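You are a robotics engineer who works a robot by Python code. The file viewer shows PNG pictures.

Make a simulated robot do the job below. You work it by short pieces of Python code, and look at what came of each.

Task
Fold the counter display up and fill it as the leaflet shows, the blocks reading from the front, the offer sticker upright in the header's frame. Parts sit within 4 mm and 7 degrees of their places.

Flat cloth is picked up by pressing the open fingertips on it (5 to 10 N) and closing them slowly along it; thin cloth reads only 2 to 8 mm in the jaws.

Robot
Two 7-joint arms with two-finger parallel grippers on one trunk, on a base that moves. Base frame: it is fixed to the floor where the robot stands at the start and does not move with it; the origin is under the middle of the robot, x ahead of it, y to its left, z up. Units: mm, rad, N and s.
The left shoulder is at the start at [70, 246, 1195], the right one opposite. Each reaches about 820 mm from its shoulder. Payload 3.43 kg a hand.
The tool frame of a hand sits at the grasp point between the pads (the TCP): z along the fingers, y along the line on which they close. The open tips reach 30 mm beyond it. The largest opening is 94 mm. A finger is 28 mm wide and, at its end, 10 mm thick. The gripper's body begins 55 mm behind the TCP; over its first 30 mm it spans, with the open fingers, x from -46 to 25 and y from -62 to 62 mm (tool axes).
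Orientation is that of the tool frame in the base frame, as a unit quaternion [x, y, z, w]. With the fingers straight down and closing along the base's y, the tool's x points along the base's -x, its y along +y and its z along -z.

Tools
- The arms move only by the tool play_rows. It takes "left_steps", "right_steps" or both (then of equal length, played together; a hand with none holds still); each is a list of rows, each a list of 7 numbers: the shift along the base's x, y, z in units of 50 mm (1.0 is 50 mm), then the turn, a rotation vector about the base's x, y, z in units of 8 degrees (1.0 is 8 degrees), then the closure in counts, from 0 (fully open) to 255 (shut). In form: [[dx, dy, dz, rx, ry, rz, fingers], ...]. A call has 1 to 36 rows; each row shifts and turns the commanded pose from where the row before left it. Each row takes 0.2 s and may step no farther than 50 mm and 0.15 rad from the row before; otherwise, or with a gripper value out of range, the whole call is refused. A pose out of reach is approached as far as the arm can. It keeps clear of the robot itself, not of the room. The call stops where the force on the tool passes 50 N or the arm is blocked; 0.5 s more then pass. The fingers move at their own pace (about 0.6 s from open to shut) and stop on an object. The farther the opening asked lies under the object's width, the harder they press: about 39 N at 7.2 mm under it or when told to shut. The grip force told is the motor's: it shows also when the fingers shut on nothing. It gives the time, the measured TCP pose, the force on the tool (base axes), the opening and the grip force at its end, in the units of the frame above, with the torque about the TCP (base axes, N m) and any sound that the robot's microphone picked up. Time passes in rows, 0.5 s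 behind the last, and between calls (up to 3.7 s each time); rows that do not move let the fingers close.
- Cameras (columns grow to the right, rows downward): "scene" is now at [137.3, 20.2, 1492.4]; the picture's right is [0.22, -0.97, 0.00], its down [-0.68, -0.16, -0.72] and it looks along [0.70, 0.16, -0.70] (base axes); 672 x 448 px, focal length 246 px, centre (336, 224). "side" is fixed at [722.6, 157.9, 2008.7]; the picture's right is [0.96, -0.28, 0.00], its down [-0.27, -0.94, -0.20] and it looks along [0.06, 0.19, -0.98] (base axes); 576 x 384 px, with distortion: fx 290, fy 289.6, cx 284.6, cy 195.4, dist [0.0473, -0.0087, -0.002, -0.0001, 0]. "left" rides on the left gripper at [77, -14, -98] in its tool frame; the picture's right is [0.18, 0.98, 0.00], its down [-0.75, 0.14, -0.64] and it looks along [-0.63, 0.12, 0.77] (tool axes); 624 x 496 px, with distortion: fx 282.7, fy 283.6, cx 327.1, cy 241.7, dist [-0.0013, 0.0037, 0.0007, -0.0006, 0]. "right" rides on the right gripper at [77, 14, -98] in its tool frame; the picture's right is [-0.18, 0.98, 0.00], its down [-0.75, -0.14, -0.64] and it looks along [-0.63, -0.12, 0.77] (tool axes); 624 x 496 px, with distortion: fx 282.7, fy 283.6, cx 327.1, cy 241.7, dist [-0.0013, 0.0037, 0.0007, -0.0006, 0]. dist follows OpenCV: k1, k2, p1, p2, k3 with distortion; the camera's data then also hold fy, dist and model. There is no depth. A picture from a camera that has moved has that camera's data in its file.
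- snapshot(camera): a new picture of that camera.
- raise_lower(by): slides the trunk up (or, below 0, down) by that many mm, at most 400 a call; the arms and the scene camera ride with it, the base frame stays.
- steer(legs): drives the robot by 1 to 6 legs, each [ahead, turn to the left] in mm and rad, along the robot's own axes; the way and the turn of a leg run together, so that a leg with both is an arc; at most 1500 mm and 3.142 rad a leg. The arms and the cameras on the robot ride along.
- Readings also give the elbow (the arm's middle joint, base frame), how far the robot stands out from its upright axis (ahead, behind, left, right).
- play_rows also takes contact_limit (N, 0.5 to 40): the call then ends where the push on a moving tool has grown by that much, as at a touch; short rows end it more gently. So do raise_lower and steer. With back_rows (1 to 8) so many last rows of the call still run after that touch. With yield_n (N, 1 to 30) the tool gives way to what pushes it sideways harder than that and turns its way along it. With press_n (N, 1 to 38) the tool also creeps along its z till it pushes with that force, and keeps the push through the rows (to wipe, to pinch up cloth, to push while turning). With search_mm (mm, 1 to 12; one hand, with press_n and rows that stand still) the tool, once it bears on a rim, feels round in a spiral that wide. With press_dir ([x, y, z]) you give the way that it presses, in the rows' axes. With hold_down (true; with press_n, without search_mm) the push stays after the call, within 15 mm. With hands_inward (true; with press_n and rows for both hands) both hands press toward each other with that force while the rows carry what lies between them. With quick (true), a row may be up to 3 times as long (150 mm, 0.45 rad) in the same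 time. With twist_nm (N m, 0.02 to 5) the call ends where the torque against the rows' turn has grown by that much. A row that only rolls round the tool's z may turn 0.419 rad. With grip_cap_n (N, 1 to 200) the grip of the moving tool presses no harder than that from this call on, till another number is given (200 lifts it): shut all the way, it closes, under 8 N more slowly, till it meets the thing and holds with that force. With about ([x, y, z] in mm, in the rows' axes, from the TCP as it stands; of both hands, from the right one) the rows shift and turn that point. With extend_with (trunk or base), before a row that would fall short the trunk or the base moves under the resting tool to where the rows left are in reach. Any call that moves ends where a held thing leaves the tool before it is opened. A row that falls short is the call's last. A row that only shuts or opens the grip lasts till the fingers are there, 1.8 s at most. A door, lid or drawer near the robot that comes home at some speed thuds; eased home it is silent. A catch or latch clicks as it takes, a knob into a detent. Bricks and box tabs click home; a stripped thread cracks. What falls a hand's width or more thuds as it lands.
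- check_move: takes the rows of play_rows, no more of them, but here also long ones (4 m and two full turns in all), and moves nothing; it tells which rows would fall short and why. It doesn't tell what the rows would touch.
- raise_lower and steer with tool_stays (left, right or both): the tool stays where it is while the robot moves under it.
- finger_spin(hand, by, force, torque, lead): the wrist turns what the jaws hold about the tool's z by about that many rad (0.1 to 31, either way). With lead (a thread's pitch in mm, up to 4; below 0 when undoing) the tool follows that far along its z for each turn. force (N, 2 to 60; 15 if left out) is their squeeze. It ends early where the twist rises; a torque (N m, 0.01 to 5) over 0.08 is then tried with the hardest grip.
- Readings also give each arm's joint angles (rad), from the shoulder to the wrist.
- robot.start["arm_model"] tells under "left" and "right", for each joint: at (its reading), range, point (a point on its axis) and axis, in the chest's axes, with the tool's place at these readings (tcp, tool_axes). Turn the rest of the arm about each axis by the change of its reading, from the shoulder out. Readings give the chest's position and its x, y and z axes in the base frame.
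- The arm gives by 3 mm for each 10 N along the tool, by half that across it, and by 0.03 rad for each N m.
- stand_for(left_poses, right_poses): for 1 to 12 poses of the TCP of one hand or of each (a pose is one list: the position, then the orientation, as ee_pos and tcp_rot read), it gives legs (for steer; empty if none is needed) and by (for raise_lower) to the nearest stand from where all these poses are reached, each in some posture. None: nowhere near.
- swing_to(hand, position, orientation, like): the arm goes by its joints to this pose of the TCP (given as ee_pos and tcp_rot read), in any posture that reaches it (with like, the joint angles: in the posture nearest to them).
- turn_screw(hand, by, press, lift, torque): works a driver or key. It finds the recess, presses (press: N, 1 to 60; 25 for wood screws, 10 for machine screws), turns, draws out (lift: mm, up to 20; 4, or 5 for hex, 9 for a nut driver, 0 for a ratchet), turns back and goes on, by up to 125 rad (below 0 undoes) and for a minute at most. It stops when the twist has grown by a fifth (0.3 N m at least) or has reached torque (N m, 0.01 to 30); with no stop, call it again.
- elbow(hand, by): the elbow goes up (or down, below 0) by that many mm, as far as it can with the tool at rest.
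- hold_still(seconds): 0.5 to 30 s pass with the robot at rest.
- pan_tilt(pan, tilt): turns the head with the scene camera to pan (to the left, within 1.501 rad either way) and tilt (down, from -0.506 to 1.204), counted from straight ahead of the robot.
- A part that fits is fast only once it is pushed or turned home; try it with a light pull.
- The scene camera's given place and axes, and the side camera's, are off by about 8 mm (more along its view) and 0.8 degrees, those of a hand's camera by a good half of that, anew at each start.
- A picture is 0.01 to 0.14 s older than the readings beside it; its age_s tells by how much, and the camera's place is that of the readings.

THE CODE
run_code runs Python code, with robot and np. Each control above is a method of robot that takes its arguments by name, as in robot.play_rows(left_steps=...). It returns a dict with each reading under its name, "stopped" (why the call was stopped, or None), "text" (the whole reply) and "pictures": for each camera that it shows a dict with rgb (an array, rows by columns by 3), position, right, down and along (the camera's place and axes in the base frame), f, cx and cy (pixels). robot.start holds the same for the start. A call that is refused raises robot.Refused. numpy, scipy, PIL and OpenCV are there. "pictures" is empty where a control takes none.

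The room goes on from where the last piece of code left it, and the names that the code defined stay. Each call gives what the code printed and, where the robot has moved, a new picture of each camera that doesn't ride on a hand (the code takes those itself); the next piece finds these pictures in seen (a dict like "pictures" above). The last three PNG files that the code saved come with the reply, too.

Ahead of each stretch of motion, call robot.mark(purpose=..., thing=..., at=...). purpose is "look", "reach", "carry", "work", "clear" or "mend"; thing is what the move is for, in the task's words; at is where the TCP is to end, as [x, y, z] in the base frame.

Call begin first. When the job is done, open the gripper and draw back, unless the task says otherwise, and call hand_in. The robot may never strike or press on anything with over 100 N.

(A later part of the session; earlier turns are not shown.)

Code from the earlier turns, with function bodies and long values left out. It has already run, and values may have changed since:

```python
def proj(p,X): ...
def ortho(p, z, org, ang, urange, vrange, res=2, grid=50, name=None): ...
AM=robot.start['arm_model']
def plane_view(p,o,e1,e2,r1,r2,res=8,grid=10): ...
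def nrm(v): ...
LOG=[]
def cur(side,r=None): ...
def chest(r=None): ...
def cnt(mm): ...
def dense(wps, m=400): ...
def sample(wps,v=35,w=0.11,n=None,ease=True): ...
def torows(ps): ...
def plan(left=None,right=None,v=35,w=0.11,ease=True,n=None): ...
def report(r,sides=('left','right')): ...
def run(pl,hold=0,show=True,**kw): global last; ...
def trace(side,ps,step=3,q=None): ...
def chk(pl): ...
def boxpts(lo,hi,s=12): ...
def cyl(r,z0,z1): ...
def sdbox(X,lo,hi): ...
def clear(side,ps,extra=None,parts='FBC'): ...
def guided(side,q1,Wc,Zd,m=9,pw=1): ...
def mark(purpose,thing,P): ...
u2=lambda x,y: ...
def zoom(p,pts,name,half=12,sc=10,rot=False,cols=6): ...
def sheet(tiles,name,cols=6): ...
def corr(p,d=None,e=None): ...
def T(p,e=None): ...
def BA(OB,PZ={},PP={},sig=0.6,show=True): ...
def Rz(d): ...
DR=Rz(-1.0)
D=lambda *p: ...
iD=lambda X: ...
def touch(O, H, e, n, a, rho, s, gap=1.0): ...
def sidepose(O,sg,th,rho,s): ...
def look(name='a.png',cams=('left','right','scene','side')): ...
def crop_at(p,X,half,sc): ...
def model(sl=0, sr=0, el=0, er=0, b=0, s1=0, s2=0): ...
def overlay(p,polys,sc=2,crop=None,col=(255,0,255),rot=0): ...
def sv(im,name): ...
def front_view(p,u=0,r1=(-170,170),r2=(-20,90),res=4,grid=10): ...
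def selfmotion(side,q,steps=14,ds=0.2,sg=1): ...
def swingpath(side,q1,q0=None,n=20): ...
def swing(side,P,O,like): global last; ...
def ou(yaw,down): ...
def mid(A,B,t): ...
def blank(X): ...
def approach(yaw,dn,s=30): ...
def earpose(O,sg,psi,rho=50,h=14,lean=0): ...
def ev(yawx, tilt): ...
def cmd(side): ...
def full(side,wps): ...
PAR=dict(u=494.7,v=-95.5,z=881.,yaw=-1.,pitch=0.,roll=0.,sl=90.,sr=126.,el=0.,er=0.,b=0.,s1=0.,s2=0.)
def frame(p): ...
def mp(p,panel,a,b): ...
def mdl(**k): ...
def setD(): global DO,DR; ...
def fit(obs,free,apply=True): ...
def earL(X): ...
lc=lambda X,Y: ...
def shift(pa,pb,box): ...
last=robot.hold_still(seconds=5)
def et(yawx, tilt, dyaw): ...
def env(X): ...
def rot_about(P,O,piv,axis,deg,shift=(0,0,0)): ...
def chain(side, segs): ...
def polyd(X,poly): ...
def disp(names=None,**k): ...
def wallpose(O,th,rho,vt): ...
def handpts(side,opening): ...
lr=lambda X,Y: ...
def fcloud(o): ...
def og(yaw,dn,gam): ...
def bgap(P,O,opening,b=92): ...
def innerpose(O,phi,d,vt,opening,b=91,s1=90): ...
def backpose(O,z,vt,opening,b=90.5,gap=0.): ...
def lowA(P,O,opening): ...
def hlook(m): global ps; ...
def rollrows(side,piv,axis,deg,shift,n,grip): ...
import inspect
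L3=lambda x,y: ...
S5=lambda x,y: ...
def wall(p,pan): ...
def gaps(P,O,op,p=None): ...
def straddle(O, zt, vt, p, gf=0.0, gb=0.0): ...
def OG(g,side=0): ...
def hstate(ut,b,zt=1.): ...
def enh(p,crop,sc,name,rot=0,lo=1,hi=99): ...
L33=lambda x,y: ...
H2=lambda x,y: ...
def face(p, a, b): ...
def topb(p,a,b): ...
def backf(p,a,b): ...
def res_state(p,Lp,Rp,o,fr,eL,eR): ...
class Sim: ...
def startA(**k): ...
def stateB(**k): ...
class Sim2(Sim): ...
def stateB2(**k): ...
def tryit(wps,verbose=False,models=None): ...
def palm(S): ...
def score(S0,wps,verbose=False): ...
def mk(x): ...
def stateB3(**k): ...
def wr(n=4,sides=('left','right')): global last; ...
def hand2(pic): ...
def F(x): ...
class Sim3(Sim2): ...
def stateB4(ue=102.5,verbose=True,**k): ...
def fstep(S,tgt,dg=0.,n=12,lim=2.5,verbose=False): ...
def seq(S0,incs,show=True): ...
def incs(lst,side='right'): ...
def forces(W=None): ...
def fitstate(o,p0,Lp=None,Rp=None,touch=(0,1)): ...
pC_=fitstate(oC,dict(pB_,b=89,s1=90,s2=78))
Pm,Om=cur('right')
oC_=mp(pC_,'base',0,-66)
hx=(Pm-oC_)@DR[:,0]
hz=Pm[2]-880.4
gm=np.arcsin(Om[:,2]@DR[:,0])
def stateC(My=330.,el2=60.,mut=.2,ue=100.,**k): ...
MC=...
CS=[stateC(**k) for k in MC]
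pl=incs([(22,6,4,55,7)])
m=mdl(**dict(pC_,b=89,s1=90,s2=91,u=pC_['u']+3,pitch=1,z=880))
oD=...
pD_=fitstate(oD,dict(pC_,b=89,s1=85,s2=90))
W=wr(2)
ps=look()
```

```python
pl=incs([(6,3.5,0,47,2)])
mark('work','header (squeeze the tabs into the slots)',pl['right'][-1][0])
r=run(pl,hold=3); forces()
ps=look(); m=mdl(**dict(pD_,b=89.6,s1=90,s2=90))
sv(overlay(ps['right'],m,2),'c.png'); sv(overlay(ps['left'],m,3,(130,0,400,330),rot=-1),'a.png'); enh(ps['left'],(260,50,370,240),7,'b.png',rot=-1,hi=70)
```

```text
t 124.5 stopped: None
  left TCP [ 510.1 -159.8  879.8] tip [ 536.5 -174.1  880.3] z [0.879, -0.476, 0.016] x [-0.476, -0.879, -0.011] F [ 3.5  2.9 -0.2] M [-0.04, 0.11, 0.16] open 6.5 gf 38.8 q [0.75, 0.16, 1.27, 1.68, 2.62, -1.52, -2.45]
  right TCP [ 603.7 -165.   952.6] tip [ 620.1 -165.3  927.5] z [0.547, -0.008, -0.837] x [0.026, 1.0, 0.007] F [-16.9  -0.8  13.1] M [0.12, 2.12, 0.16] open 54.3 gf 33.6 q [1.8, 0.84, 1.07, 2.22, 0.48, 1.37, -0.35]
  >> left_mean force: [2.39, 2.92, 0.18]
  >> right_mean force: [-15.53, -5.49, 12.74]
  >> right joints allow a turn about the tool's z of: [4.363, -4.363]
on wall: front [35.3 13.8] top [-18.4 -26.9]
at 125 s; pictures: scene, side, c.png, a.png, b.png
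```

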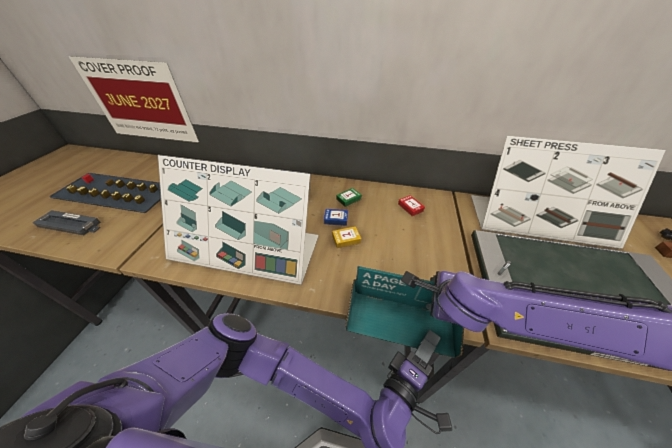

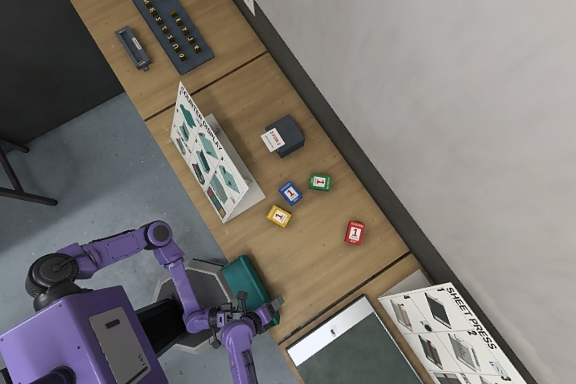

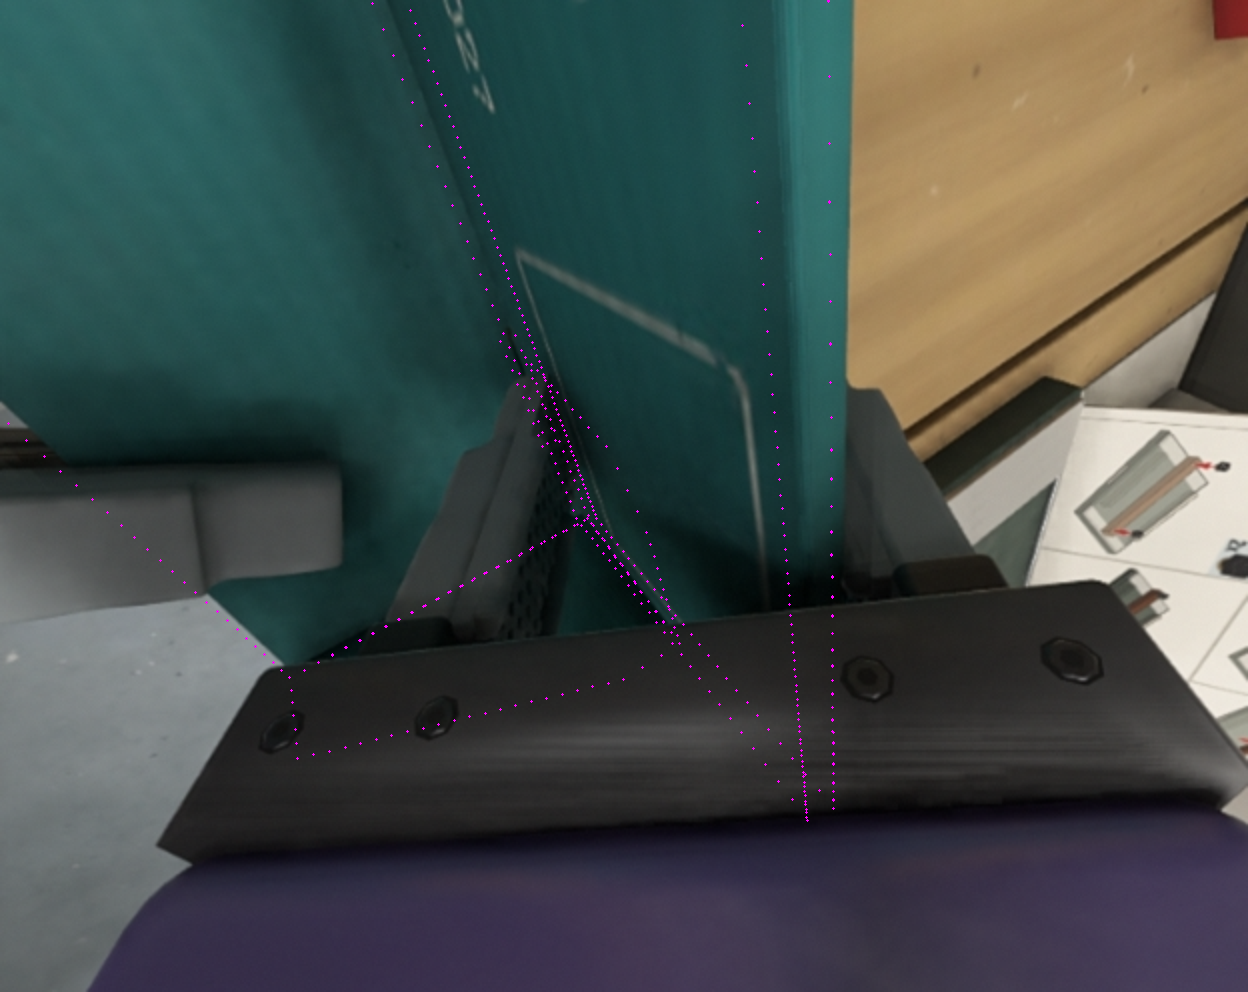

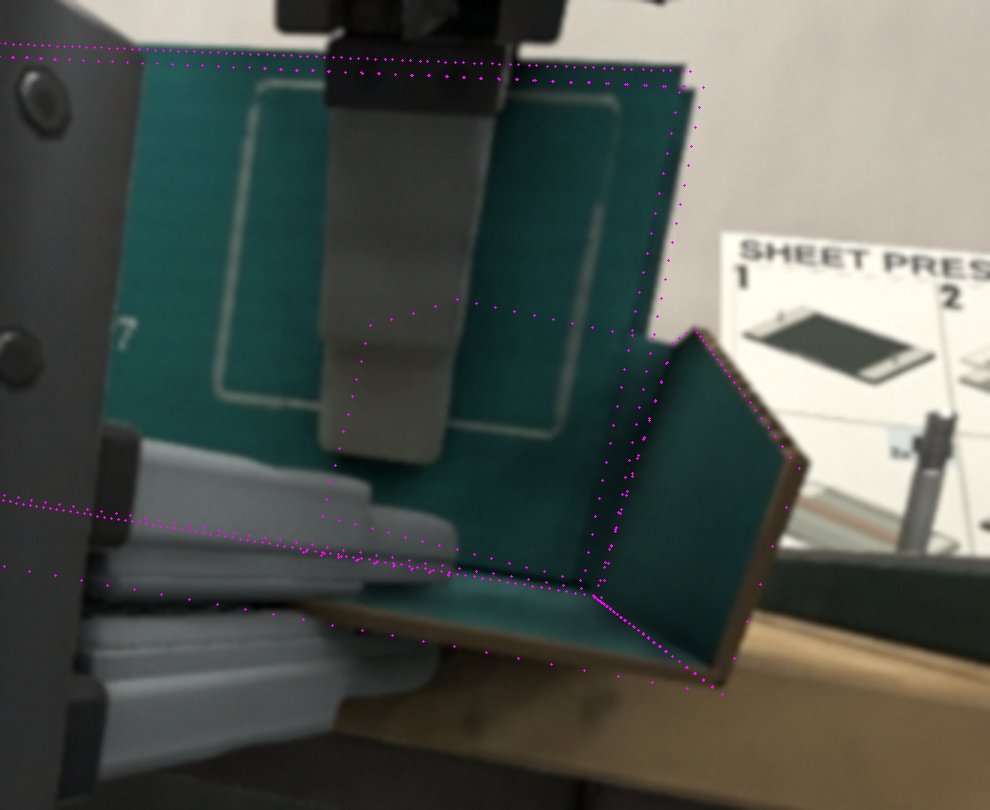

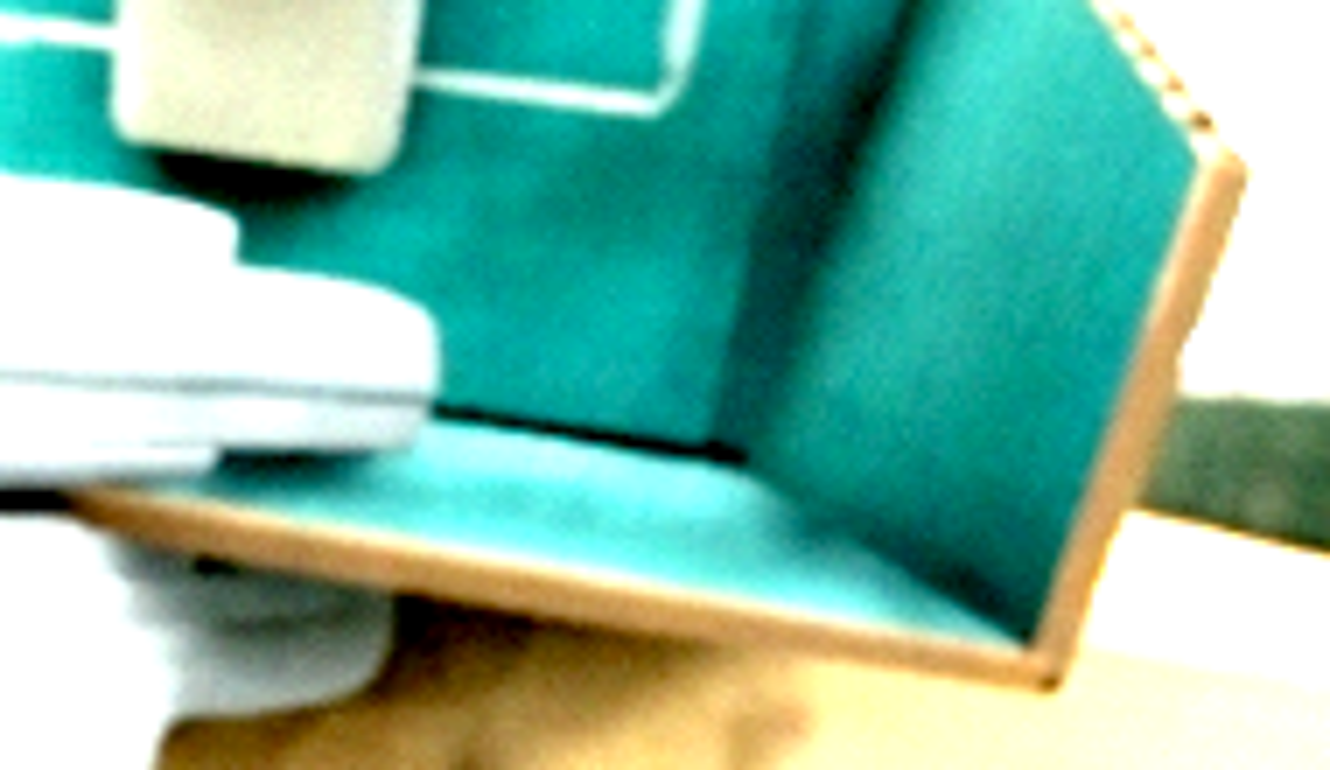

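```python
oE=dict(rLB=(518,251),rLT=(742,369),rRB=(612,543),rtop=(766,600),rs2=[(778,10),(800,400)],rb=[(853,2),(845,560)],rbot=[(386,5),(470,225)],rfront=[(2,405),(95,488),(205,595),(282,664)],lTL=(260,84),lTR=(619,100),lBL=(216,397),lBR=(557,436),lbr=(577,583),ltr=(694,90),lc=(716,673),lf=(330,603),ls=(797,455))
pE_=fitstate(oE,pD_)
enh(ps['right'],(225,120,305,220),12,'c.png',hi=90)
print(last['text'])
```

```text
rms 0.65 {'u': 499.5, 'v': -96.7, 'z': 880.1, 'yaw': -1.3, 'pitch': 1.2, 'roll': -0.3, 'b': 89.5, 's1': 74.2, 's2': 106.4, 'sr': 83.8}
hinge, edge, tab [array([100.9, 119.5]), array([101.1,   4. ]), array([101.1,   1. ])] contacts,a,ztop,zs2 (array([-0.4,  0.8]), np.float64(88.78324561223508), np.float64(-39.368163004629224), np.float64(-45.13491469444084))
time_s: 124.5
left_ee_pos: [534.3, -17.7, 879.8]
left_tcp_rot: [0.434, -0.551, 0.555, -0.447]
left_wrist_force: [2.6, 3.7, -0.2]
left_mean force: [2.39, 2.92, 0.18]
left_wrist_torque: [-0.07, 0.09, 0.16]
left_opening: 6.5
left_gripper_force: 38.8
left_joint angles: [0.754, 0.164, 1.267, 1.679, 2.616, -1.522, -2.45]
left_elbow: [309.0, 340.8, 981.0]
right_ee_pos: [625.8, 2.3, 952.6]
right_tcp_rot: [0.591, 0.755, 0.227, 0.173]
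right_wrist_force: [-16.1, -5.3, 13.1]
right_mean force: [-15.53, -5.49, 12.74]
right_wrist_torque: [-0.45, 2.08, 0.16]
right_opening: 54.3
right_gripper_force: 33.6
right_joint angles: [1.796, 0.845, 1.068, 2.215, 0.483, 1.37, -0.346]
right_elbow: [516.0, -339.6, 1232.2]
right joints allow a turn about the tool's z of: [4.363, -4.363]
trunk travel left (down, up): [-777.0, 63.0]
robot x, y, heading: [128.5, 16.6, 0.27]
stands out: [527.0, 272.0, 327.0, 519.0]
chest position: [122.8, 16.3, 1197.4]
chest axes: [[0.9641, 0.2655, 0.0031], [-0.2655, 0.9641, -0.0004], [-0.0031, -0.0005, 1.0]]
head pan, tilt: [0.225, 0.771]
at 125 s; pictures: c.png
```

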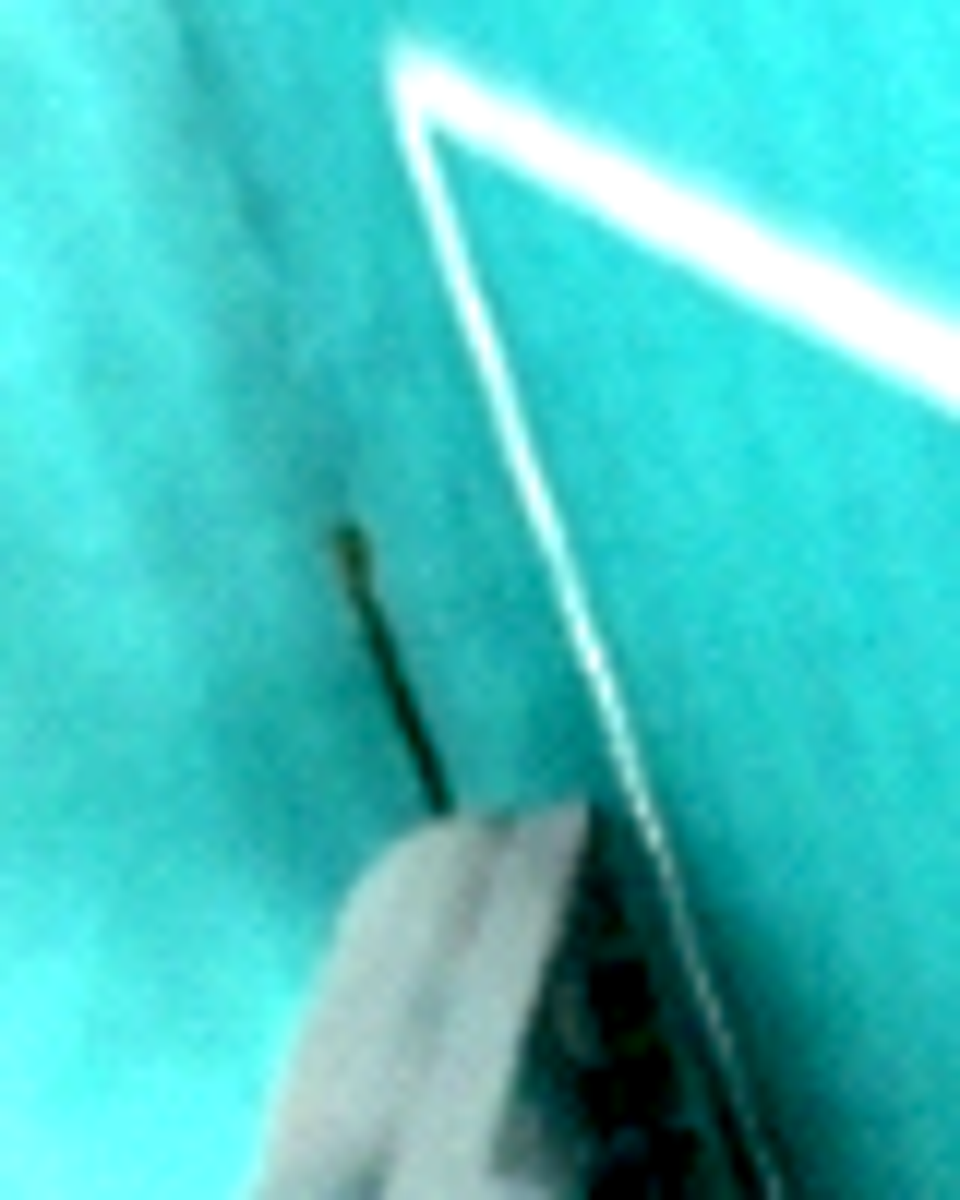

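```python
pl=incs([(-1,-3,2.5,59,3)])
mark('work','header (seat the tabs in the slots)',pl['right'][-1][0])
r=run(pl,hold=2); forces()
ps=look(); m=mdl(**dict(pE_,b=89.6,s1=90,s2=90))
sv(overlay(ps['right'],m,2),'c.png'); sv(overlay(ps['left'],m,3,(130,0,400,330),rot=-1),'a.png'); enh(ps['left'],(260,50,370,240),7,'b.png',rot=-1,hi=70)
```

```text
t 125.8 stopped: None
  left TCP [ 511.7 -160.4  880.8] tip [ 538.  -174.8  881.6] z [0.876, -0.481, 0.026] x [-0.481, -0.877, -0.012] F [2.7 1.1 0. ] M [-0.13, -0.17, -0.05] open 6.6 gf 38.9 q [0.76, 0.16, 1.26, 1.68, 2.61, -1.52, -2.45]
  right TCP [ 605.1 -166.6  947. ] tip [ 622.9 -167.1  922.9] z [0.595, -0.018, -0.804] x [0.034, 0.999, 0.003] F [-12.9   1.1   4.9] M [0.23, 1.53, 0.17] open 62.2 gf 15.5 q [1.78, 0.83, 1.04, 2.23, 0.36, 1.39, -0.28]
  >> left_mean force: [1.82, 1.78, 0.14]
  >> right_mean force: [-12.64, -3.8, 5.53]
  >> right joints allow a turn about the tool's z of: [4.363, -4.189]
  >> heard: click, click
on wall: front [23.9  0.1] top [-11.  -5.]
at 126 s; pictures: scene, side, c.png, a.png, b.png
```

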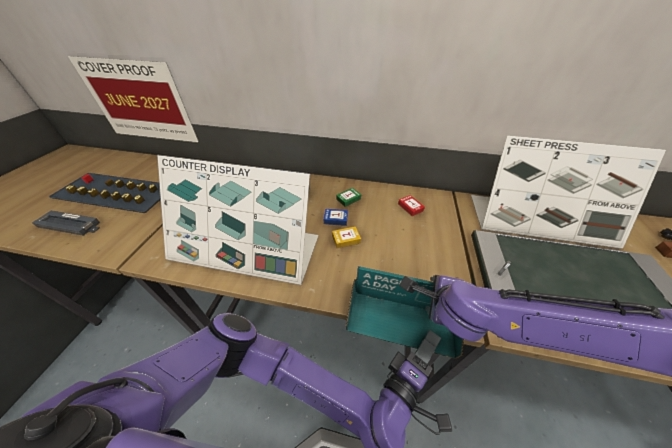

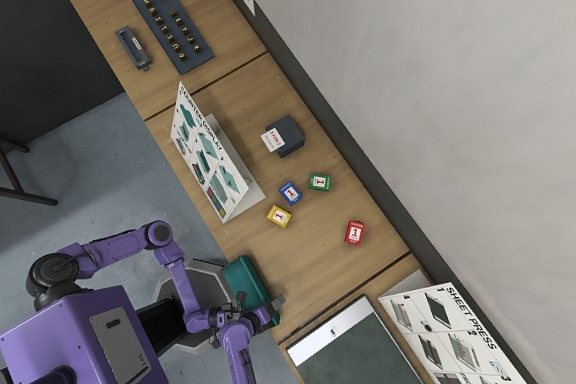

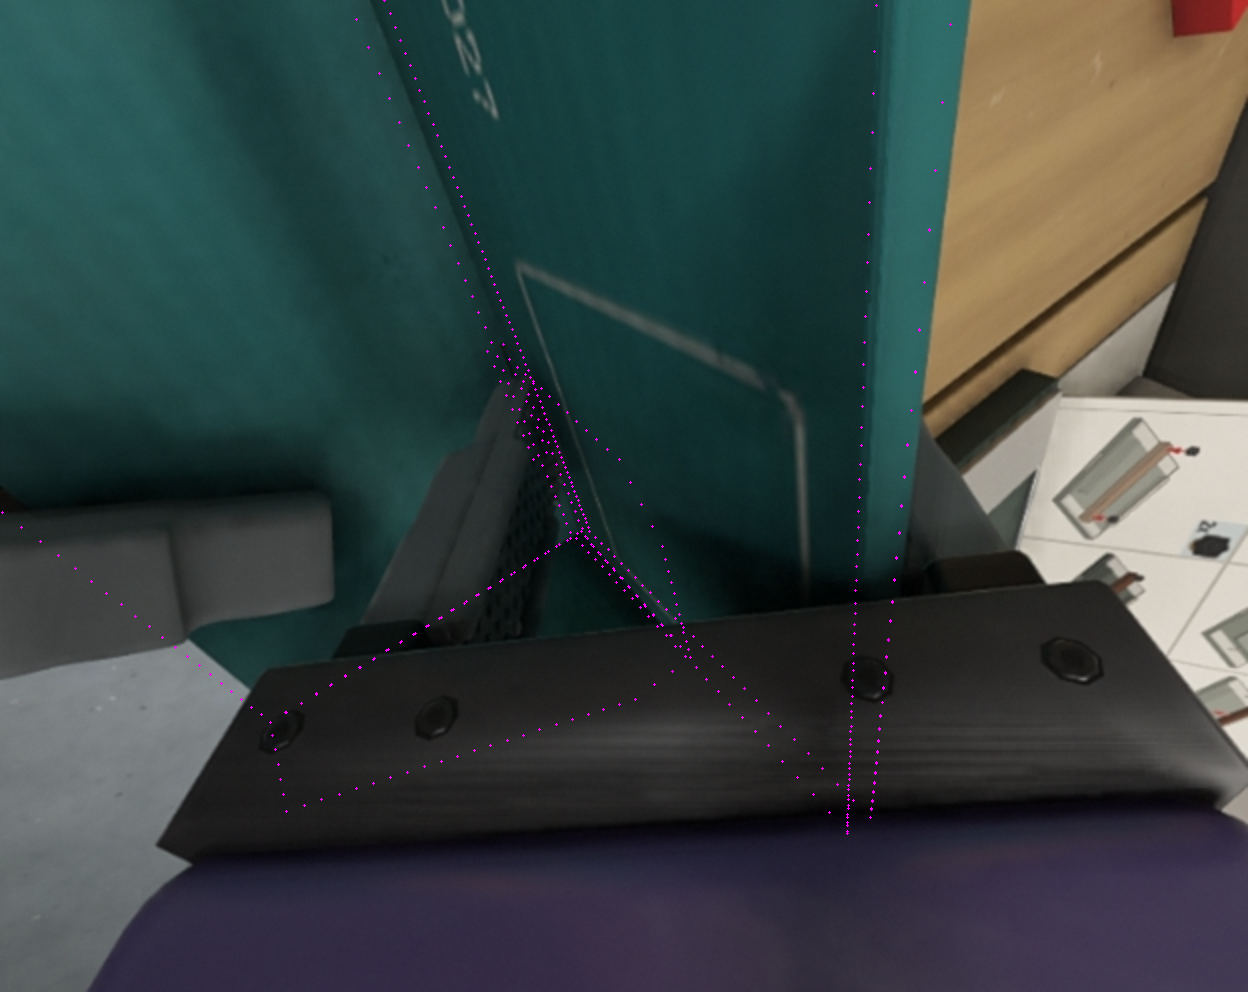

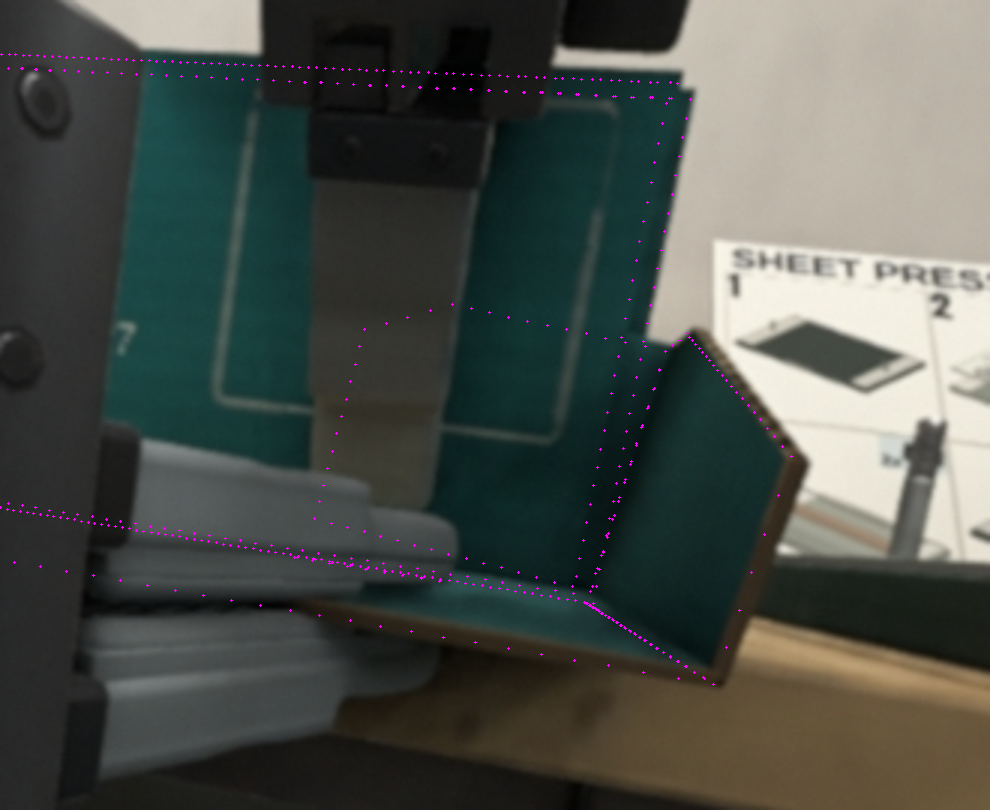

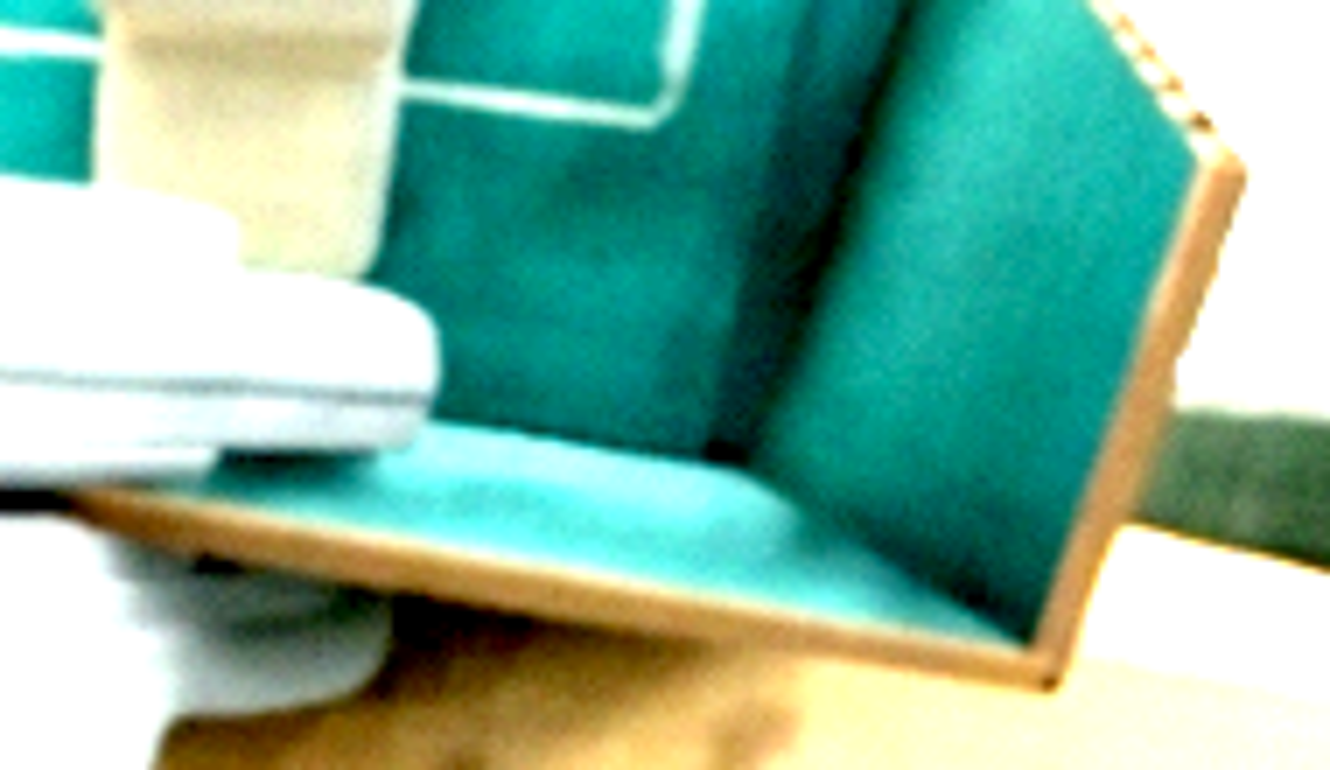

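```python
sides=[p for p in LOG if p['name']=='side' and np.allclose(p['position'],ps['side']['position'])][-14:]
avg=dict(ps['side']); avg['rgb']=np.mean([p['rgb'].astype(float) for p in sides],0).round().astype(np.uint8); SIDEAVG=avg
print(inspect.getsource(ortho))
ortho(T(avg),950,(0,0),0,(860,1080),(260,460),5,20,'a.png')
ortho(T(avg),905,(0,0),0,(720,1080),(-200,220),3,50,'b.png')
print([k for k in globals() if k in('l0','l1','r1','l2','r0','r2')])
```

```text
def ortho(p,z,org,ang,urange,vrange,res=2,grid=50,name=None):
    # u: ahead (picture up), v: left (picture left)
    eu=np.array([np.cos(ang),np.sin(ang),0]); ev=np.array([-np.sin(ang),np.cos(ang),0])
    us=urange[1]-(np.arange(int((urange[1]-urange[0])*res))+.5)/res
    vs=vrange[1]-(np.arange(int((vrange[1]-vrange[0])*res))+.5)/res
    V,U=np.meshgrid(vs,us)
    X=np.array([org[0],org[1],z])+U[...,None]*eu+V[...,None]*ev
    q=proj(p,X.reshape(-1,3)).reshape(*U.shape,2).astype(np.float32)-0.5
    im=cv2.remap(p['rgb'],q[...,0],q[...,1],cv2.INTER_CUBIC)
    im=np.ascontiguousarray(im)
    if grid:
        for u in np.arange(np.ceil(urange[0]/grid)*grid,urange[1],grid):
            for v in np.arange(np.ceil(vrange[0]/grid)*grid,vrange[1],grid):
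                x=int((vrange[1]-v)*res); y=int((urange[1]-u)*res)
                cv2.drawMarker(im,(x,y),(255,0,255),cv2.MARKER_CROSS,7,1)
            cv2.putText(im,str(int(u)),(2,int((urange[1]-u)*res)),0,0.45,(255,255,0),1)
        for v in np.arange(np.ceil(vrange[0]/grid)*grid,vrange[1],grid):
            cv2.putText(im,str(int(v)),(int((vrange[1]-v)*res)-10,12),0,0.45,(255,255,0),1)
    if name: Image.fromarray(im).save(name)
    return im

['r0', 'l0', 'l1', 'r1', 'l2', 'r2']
at 126 s; pictures: a.png, b.png
```

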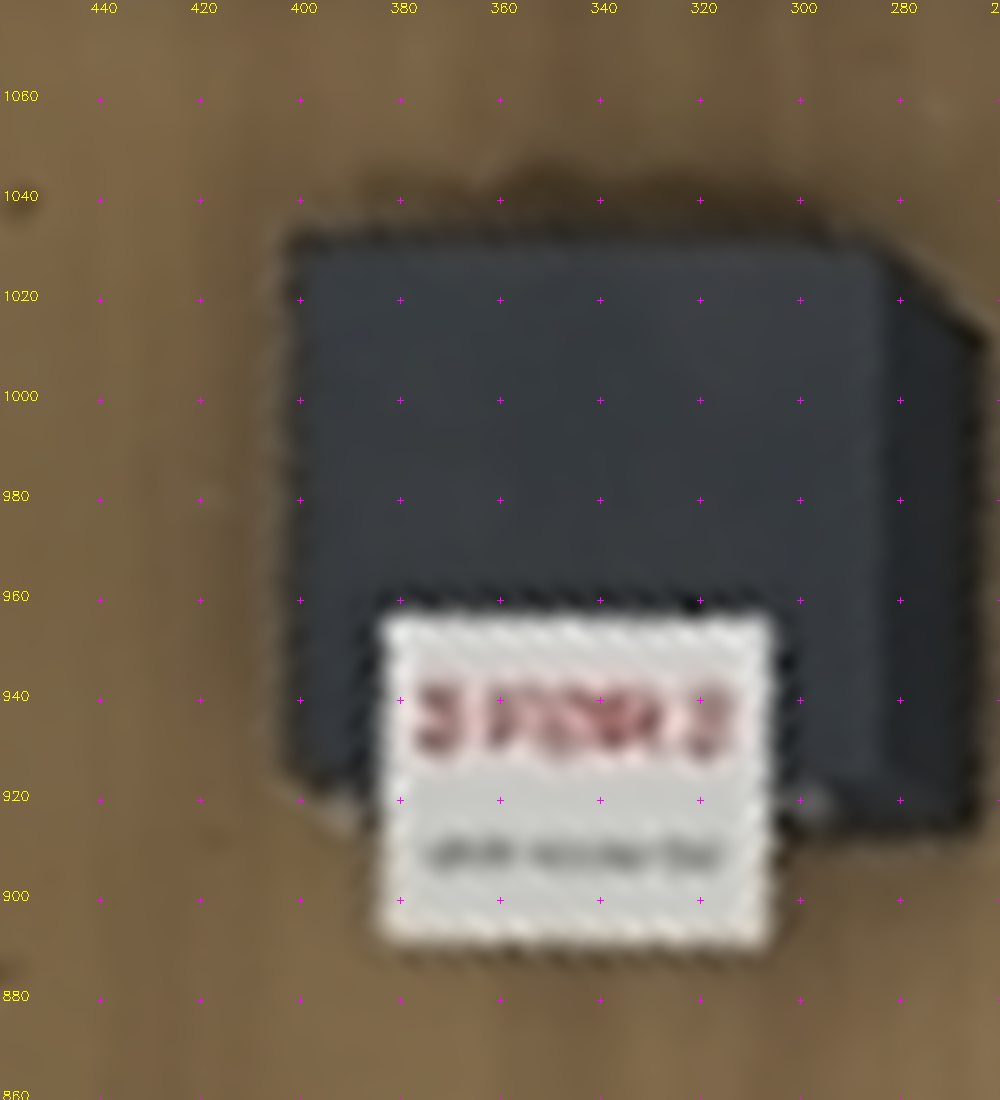

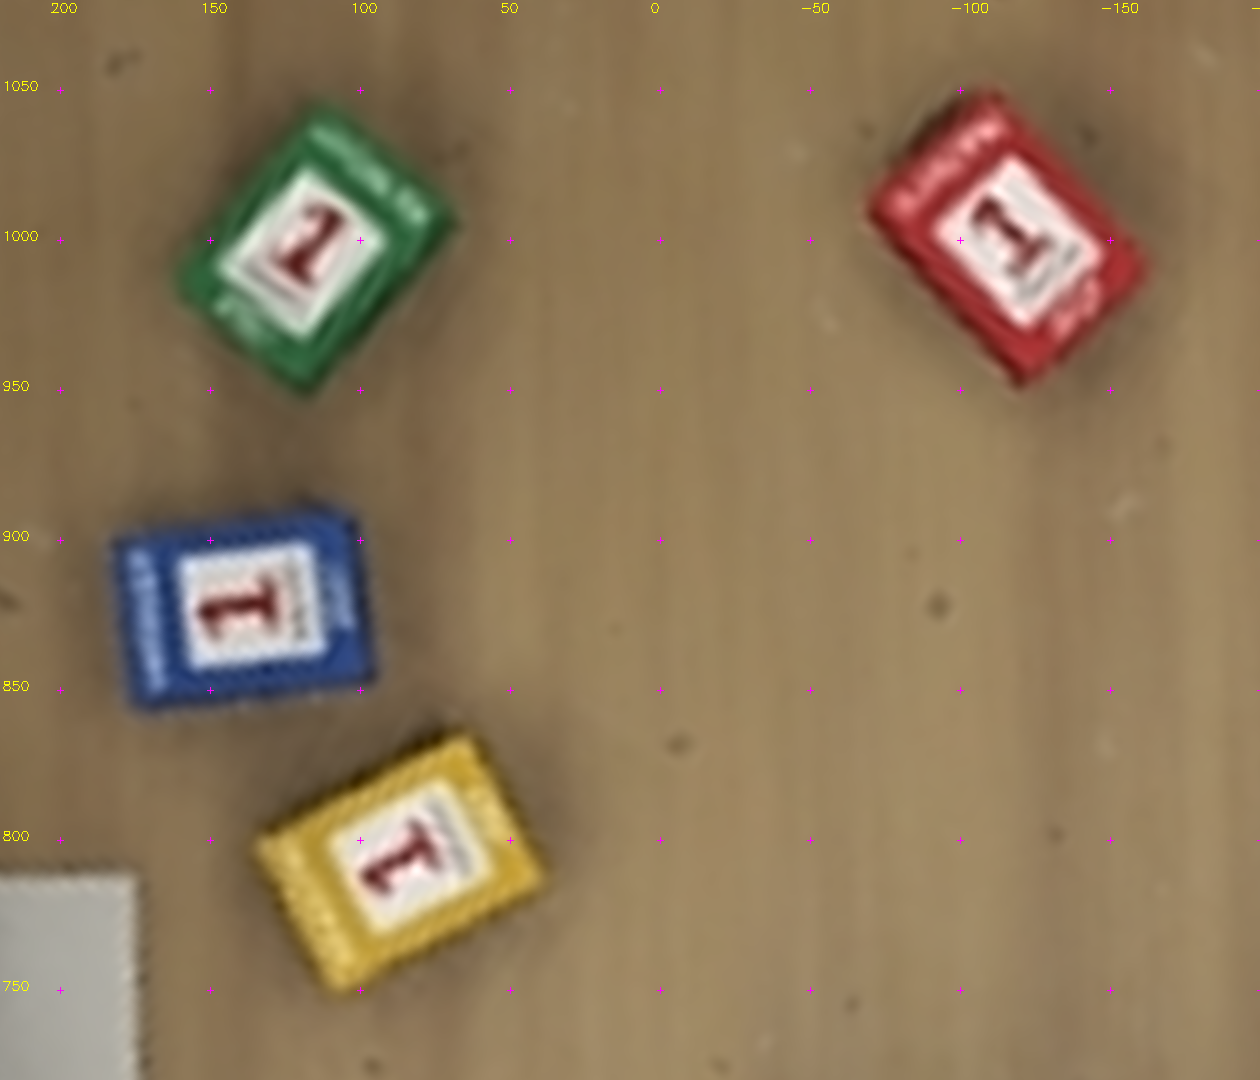

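```python
e2=nrm(np.array([745-593,0,1167-895.])); o=np.array([593,0,895.])
for nm in('l0','l1','l2','r0','r1','r2'):
    p=globals()[nm]
    if isinstance(p,dict) and 'rgb' in p: print(nm,p['name'],T(p)['position'],proj(T(p),[o+[0,250,0]+e2*50,o+[0,250,0]+e2*150]))
best=[]
for i,p in enumerate(LOG):
    c=T(p); X=o+[0,250,0]+e2*90; d=X-c['position']
    if d@c['along']>50:
        q=proj(c,X)[0]
        if 20<q[0]<p['rgb'].shape[1]-20 and 20<q[1]<p['rgb'].shape[0]-20 and d@np.cross([0,1,0],e2)>0: best.append((round(np.linalg.norm(d)),i,p['name'],q.round().tolist()))
print(sorted(best)[:14])
```

```text
l0 left [ 446.3  259.3 1299.6] [[330.2 168.8]
 [333.6 236.7]]
l1 left [ 488.2  351.  1299. ] [[226.5 120. ]
 [206.1 190.6]]
l2 left [471.5 361.3 979. ] [[   779.7   -618.3]
 [-43910.   85739.3]]
r0 right [ 272.1  -83.8 1292.5] [[677.2 166.4]
 [738.7 234.6]]
r1 right [ 409.5  -27.3 1293.3] [[570.5 159.1]
 [604.6 229.6]]
r2 right [ 519.3  -78.6 1141.5] [[ 914.4   70.7]
 [1151.3  225.4]]
[(325, 21, 'left', [219.0, 402.0]), (330, 17, 'left', [217.0, 416.0]), (343, 6, 'left', [191.0, 329.0]), (343, 10, 'left', [191.0, 330.0]), (343, 14, 'left', [191.0, 330.0]), (343, 26, 'left', [232.0, 387.0]), (344, 25, 'left', [218.0, 436.0]), (372, 0, 'left', [219.0, 146.0]), (480, 1, 'right', [583.0, 186.0]), (552, 82, 'right', [393.0, 88.0]), (678, 44, 'scene', [276.0, 248.0]), (679, 63, 'scene', [276.0, 248.0]), (680, 11, 'scene', [276.0, 248.0]), (680, 15, 'scene', [276.0, 248.0])]
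at 126 s; pictures: none, as the robot has not moved
```

```python
sv(plane_view(T(LOG[21]),o,[0,-1,0],e2,(-480,-170),(-10,200),4,0),'a.png')
sv(plane_view(T(LOG[0]),o,[0,-1,0],e2,(-480,-170),(-10,200),4,0),'b.png')
sv(plane_view(T(LOG[6]),o,[0,-1,0],e2,(-610,-170),(-10,320),3,0),'c.png')
```

```text
at 126 s; pictures: a.png, b.png, c.png
```

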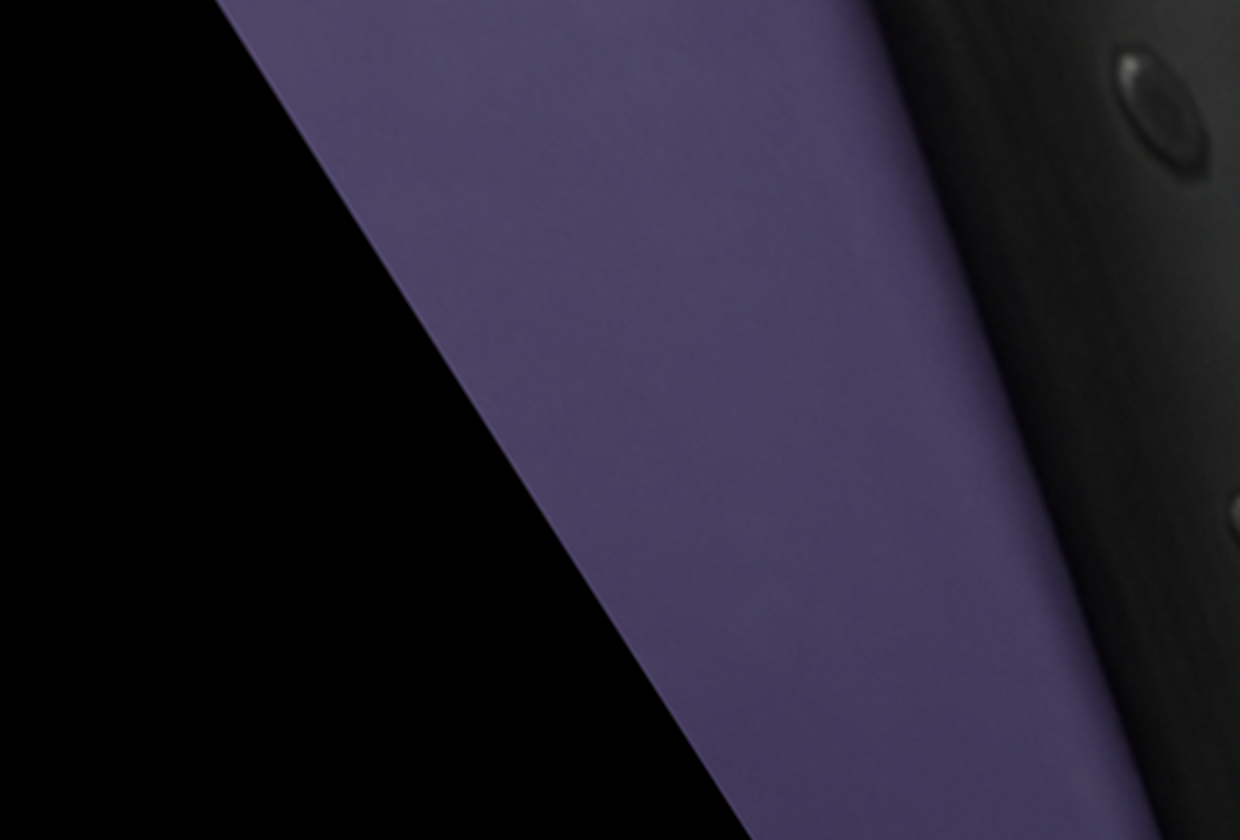

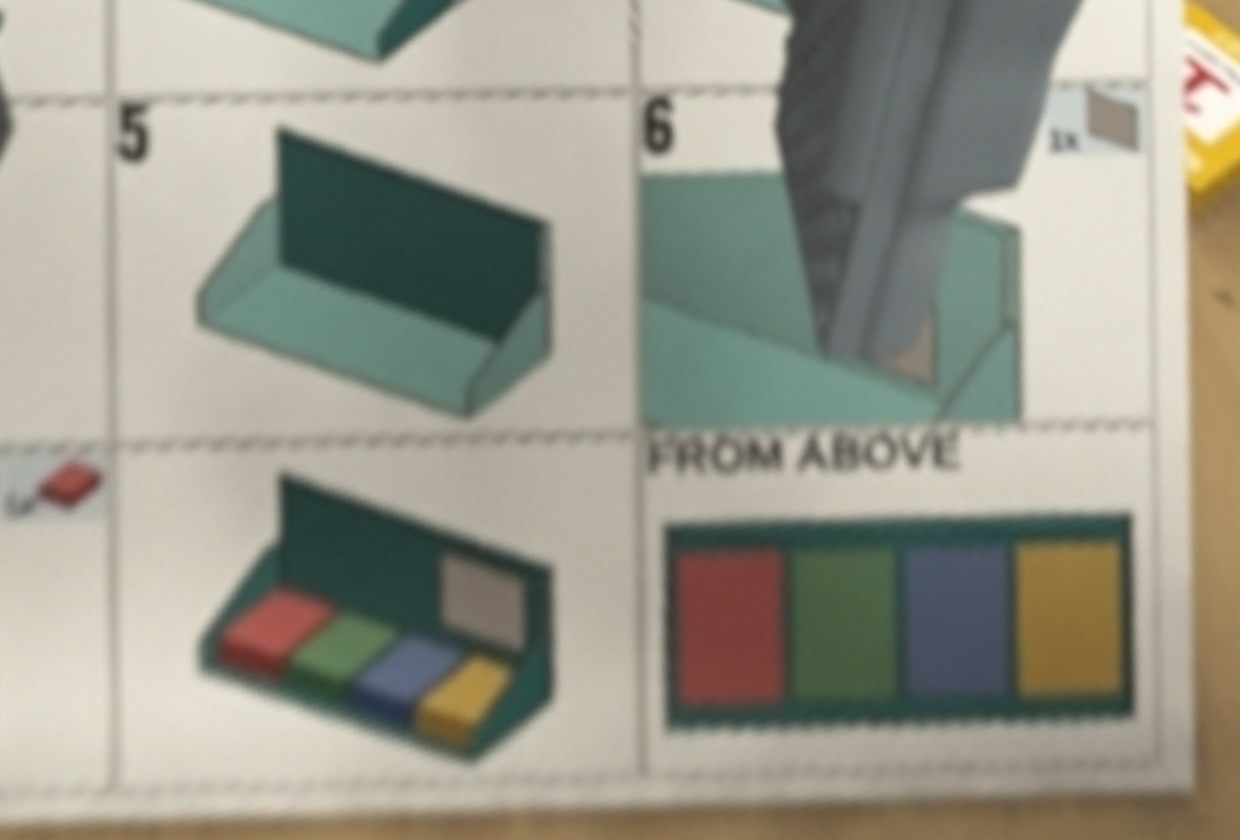

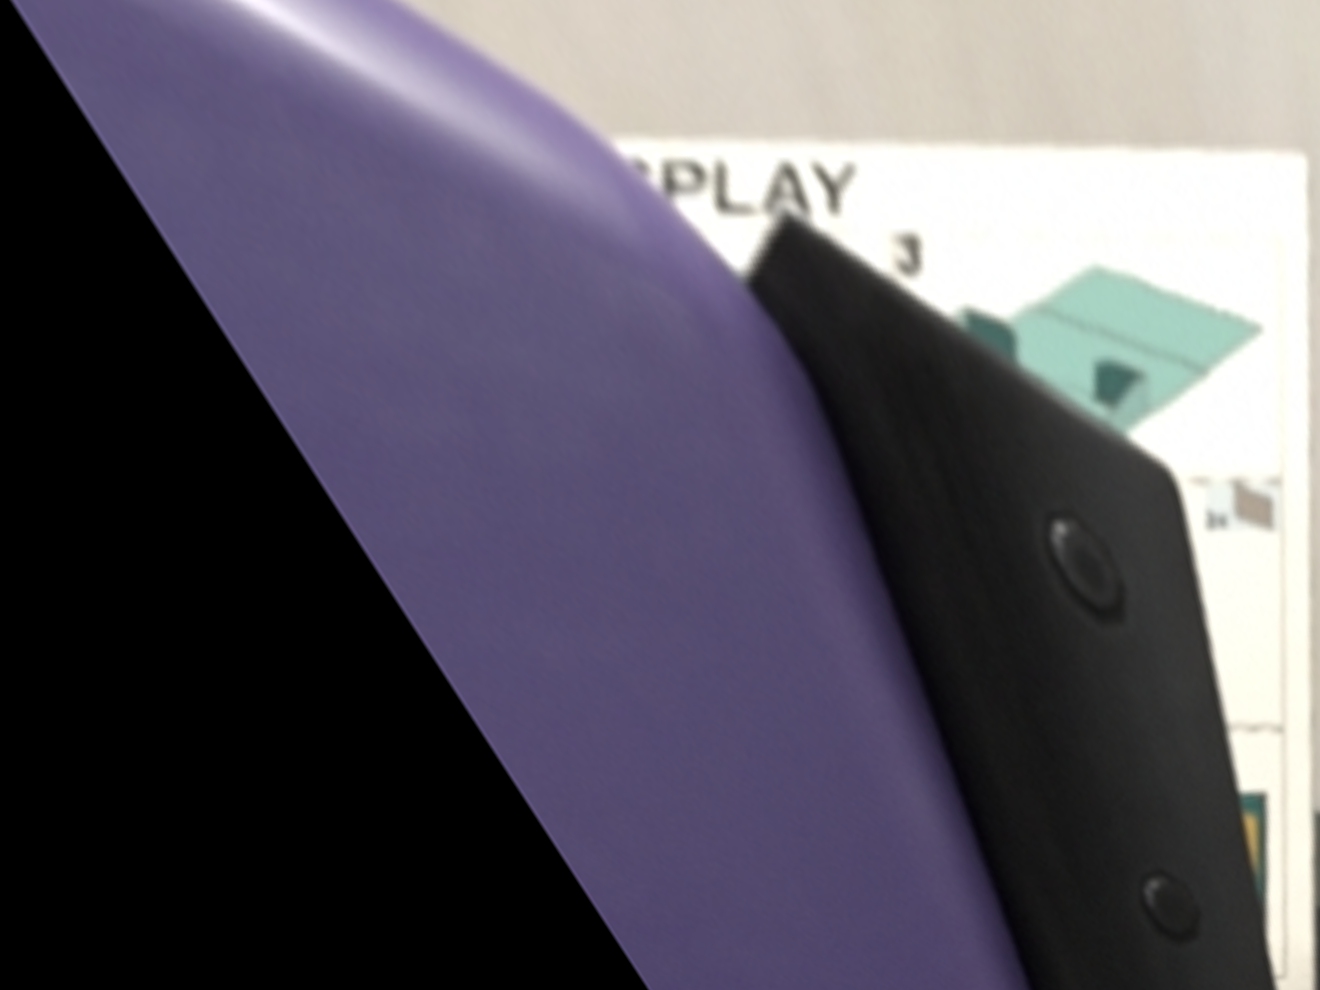

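```python
print({s:AM[s]['range'] for s in AM})
PAR.update(u=500.5,v=-97.2,z=880.8,yaw=-1.4,pitch=1.0,roll=0,b=89.6,s1=89,s2=91.4,sr=84.,sl=89.); setD()
P0,O0=cur('right'); zt=O0[:,2]; ev_=DR[:,1]
def ftip(p,O,op): return D(*p)-O@np.array([0,-op/2-4,28.])
Pn=ftip((80,-150,44),O0,78)
Pa=P0-zt*30-DR[:,0]*3; Pb=P0-zt*60-ev_*14-DR[:,0]*2; Pc=P0-zt*68-ev_*58; Pd=ftip((70,-152,62),O0,78)
segs=[([(P0-DR[:,0]*3,O0,cnt(78))],20,.1,False),([(Pa,O0,cnt(78)),(Pb,O0),(Pc,O0),(Pd,O0),(Pn,O0)],26,.1)]
path=chain('right',segs); print(len(path)); clear('right',path[2:],disp()); 
for p in path: print(iD(p[0]+p[1]@[0,-39,30]),end='')
```

```text
{'left': [[-1.15192, 2.96706], [-0.40143, 2.56563], [-2.56563, 2.56563], [0.03491, 2.51327], [-2.86234, 2.86234], [-2.86234, 2.86234], [-3.00197, 3.00197]], 'right': [[-1.15192, 2.96706], [-0.40143, 2.56563], [-2.56563, 2.56563], [0.03491, 2.51327], [-2.86234, 2.86234], [-2.86234, 2.86234], [-3.00197, 3.00197]]}
10
right clearance {('F', 'table'): (24.1, 0), ('F', 'base'): (20.0, 0), ('F', 'sr'): (6.2, 7), ('F', 'er'): (17.2, 0), ('F', 'b'): (5.2, 1), ('F', 's1'): (5.2, 1), ('F', 's2'): (10.2, 0), ('B', 'sr'): (46.5, 0), ('B', 'b'): (24.4, 0), ('B', 's1'): (20.0, 0), ('B', 's2'): (20.0, 0), ('C', 'b'): (53.8, 0), ('C', 's1'): (49.7, 0), ('C', 's2'): (49.7, 0), ('F', 'press'): (50.7, 7)}
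[ 96.  -66.7  15.1][ 90.1 -66.5  17.3][ 83.2 -66.3  26.8][ 70.4 -66.8  44.9][ 57.3 -77.6  64.3][  53.9 -102.4   71. ][  54.3 -128.3   72.4][  68.4 -149.1   66.5][  80.8 -151.5   53. ][  84.4 -150.    44.7]
at 126 s; pictures: none, as the robot has not moved
```

```python
mark('reach','right side wall (to square it)',Pn)
r=run({'right':path})
ps=look(); m=mdl()
sv(overlay(ps['right'],m,2),'c.png'); sv(overlay(ps['left'],m,3,(130,0,400,330),rot=-1),'a.png'); sv(overlay(ps['scene'],m,5,(330,240,490,400)),'b.png')
```

```text
t 128.0 stopped: None
  left TCP [ 511.7 -160.8  880.7] tip [ 538.  -175.3  881.2] z [0.876, -0.482, 0.017] x [-0.482, -0.876, -0.01] F [-2.7  0.7  2.8] M [-0.0, -0.05, -0.04] open 6.6 gf 39.2 q [0.76, 0.17, 1.26, 1.69, 2.62, -1.52, -2.46]
  right TCP [ 600.4 -250.8  974.2] tip [ 619.4 -251.5  951. ] z [0.634, -0.023, -0.773] x [0.04, 0.999, 0.003] F [-0.5  0.9 -0.6] M [0.04, 0.05, -0.02] open 78.4 gf 0.0 q [1.92, 1.2, 0.95, 2.37, 0.37, 1.29, -0.46]
  >> right joints allow a turn about the tool's z of: [3.665, -4.887]
at 128 s; pictures: scene, side, c.png, a.png, b.png
```

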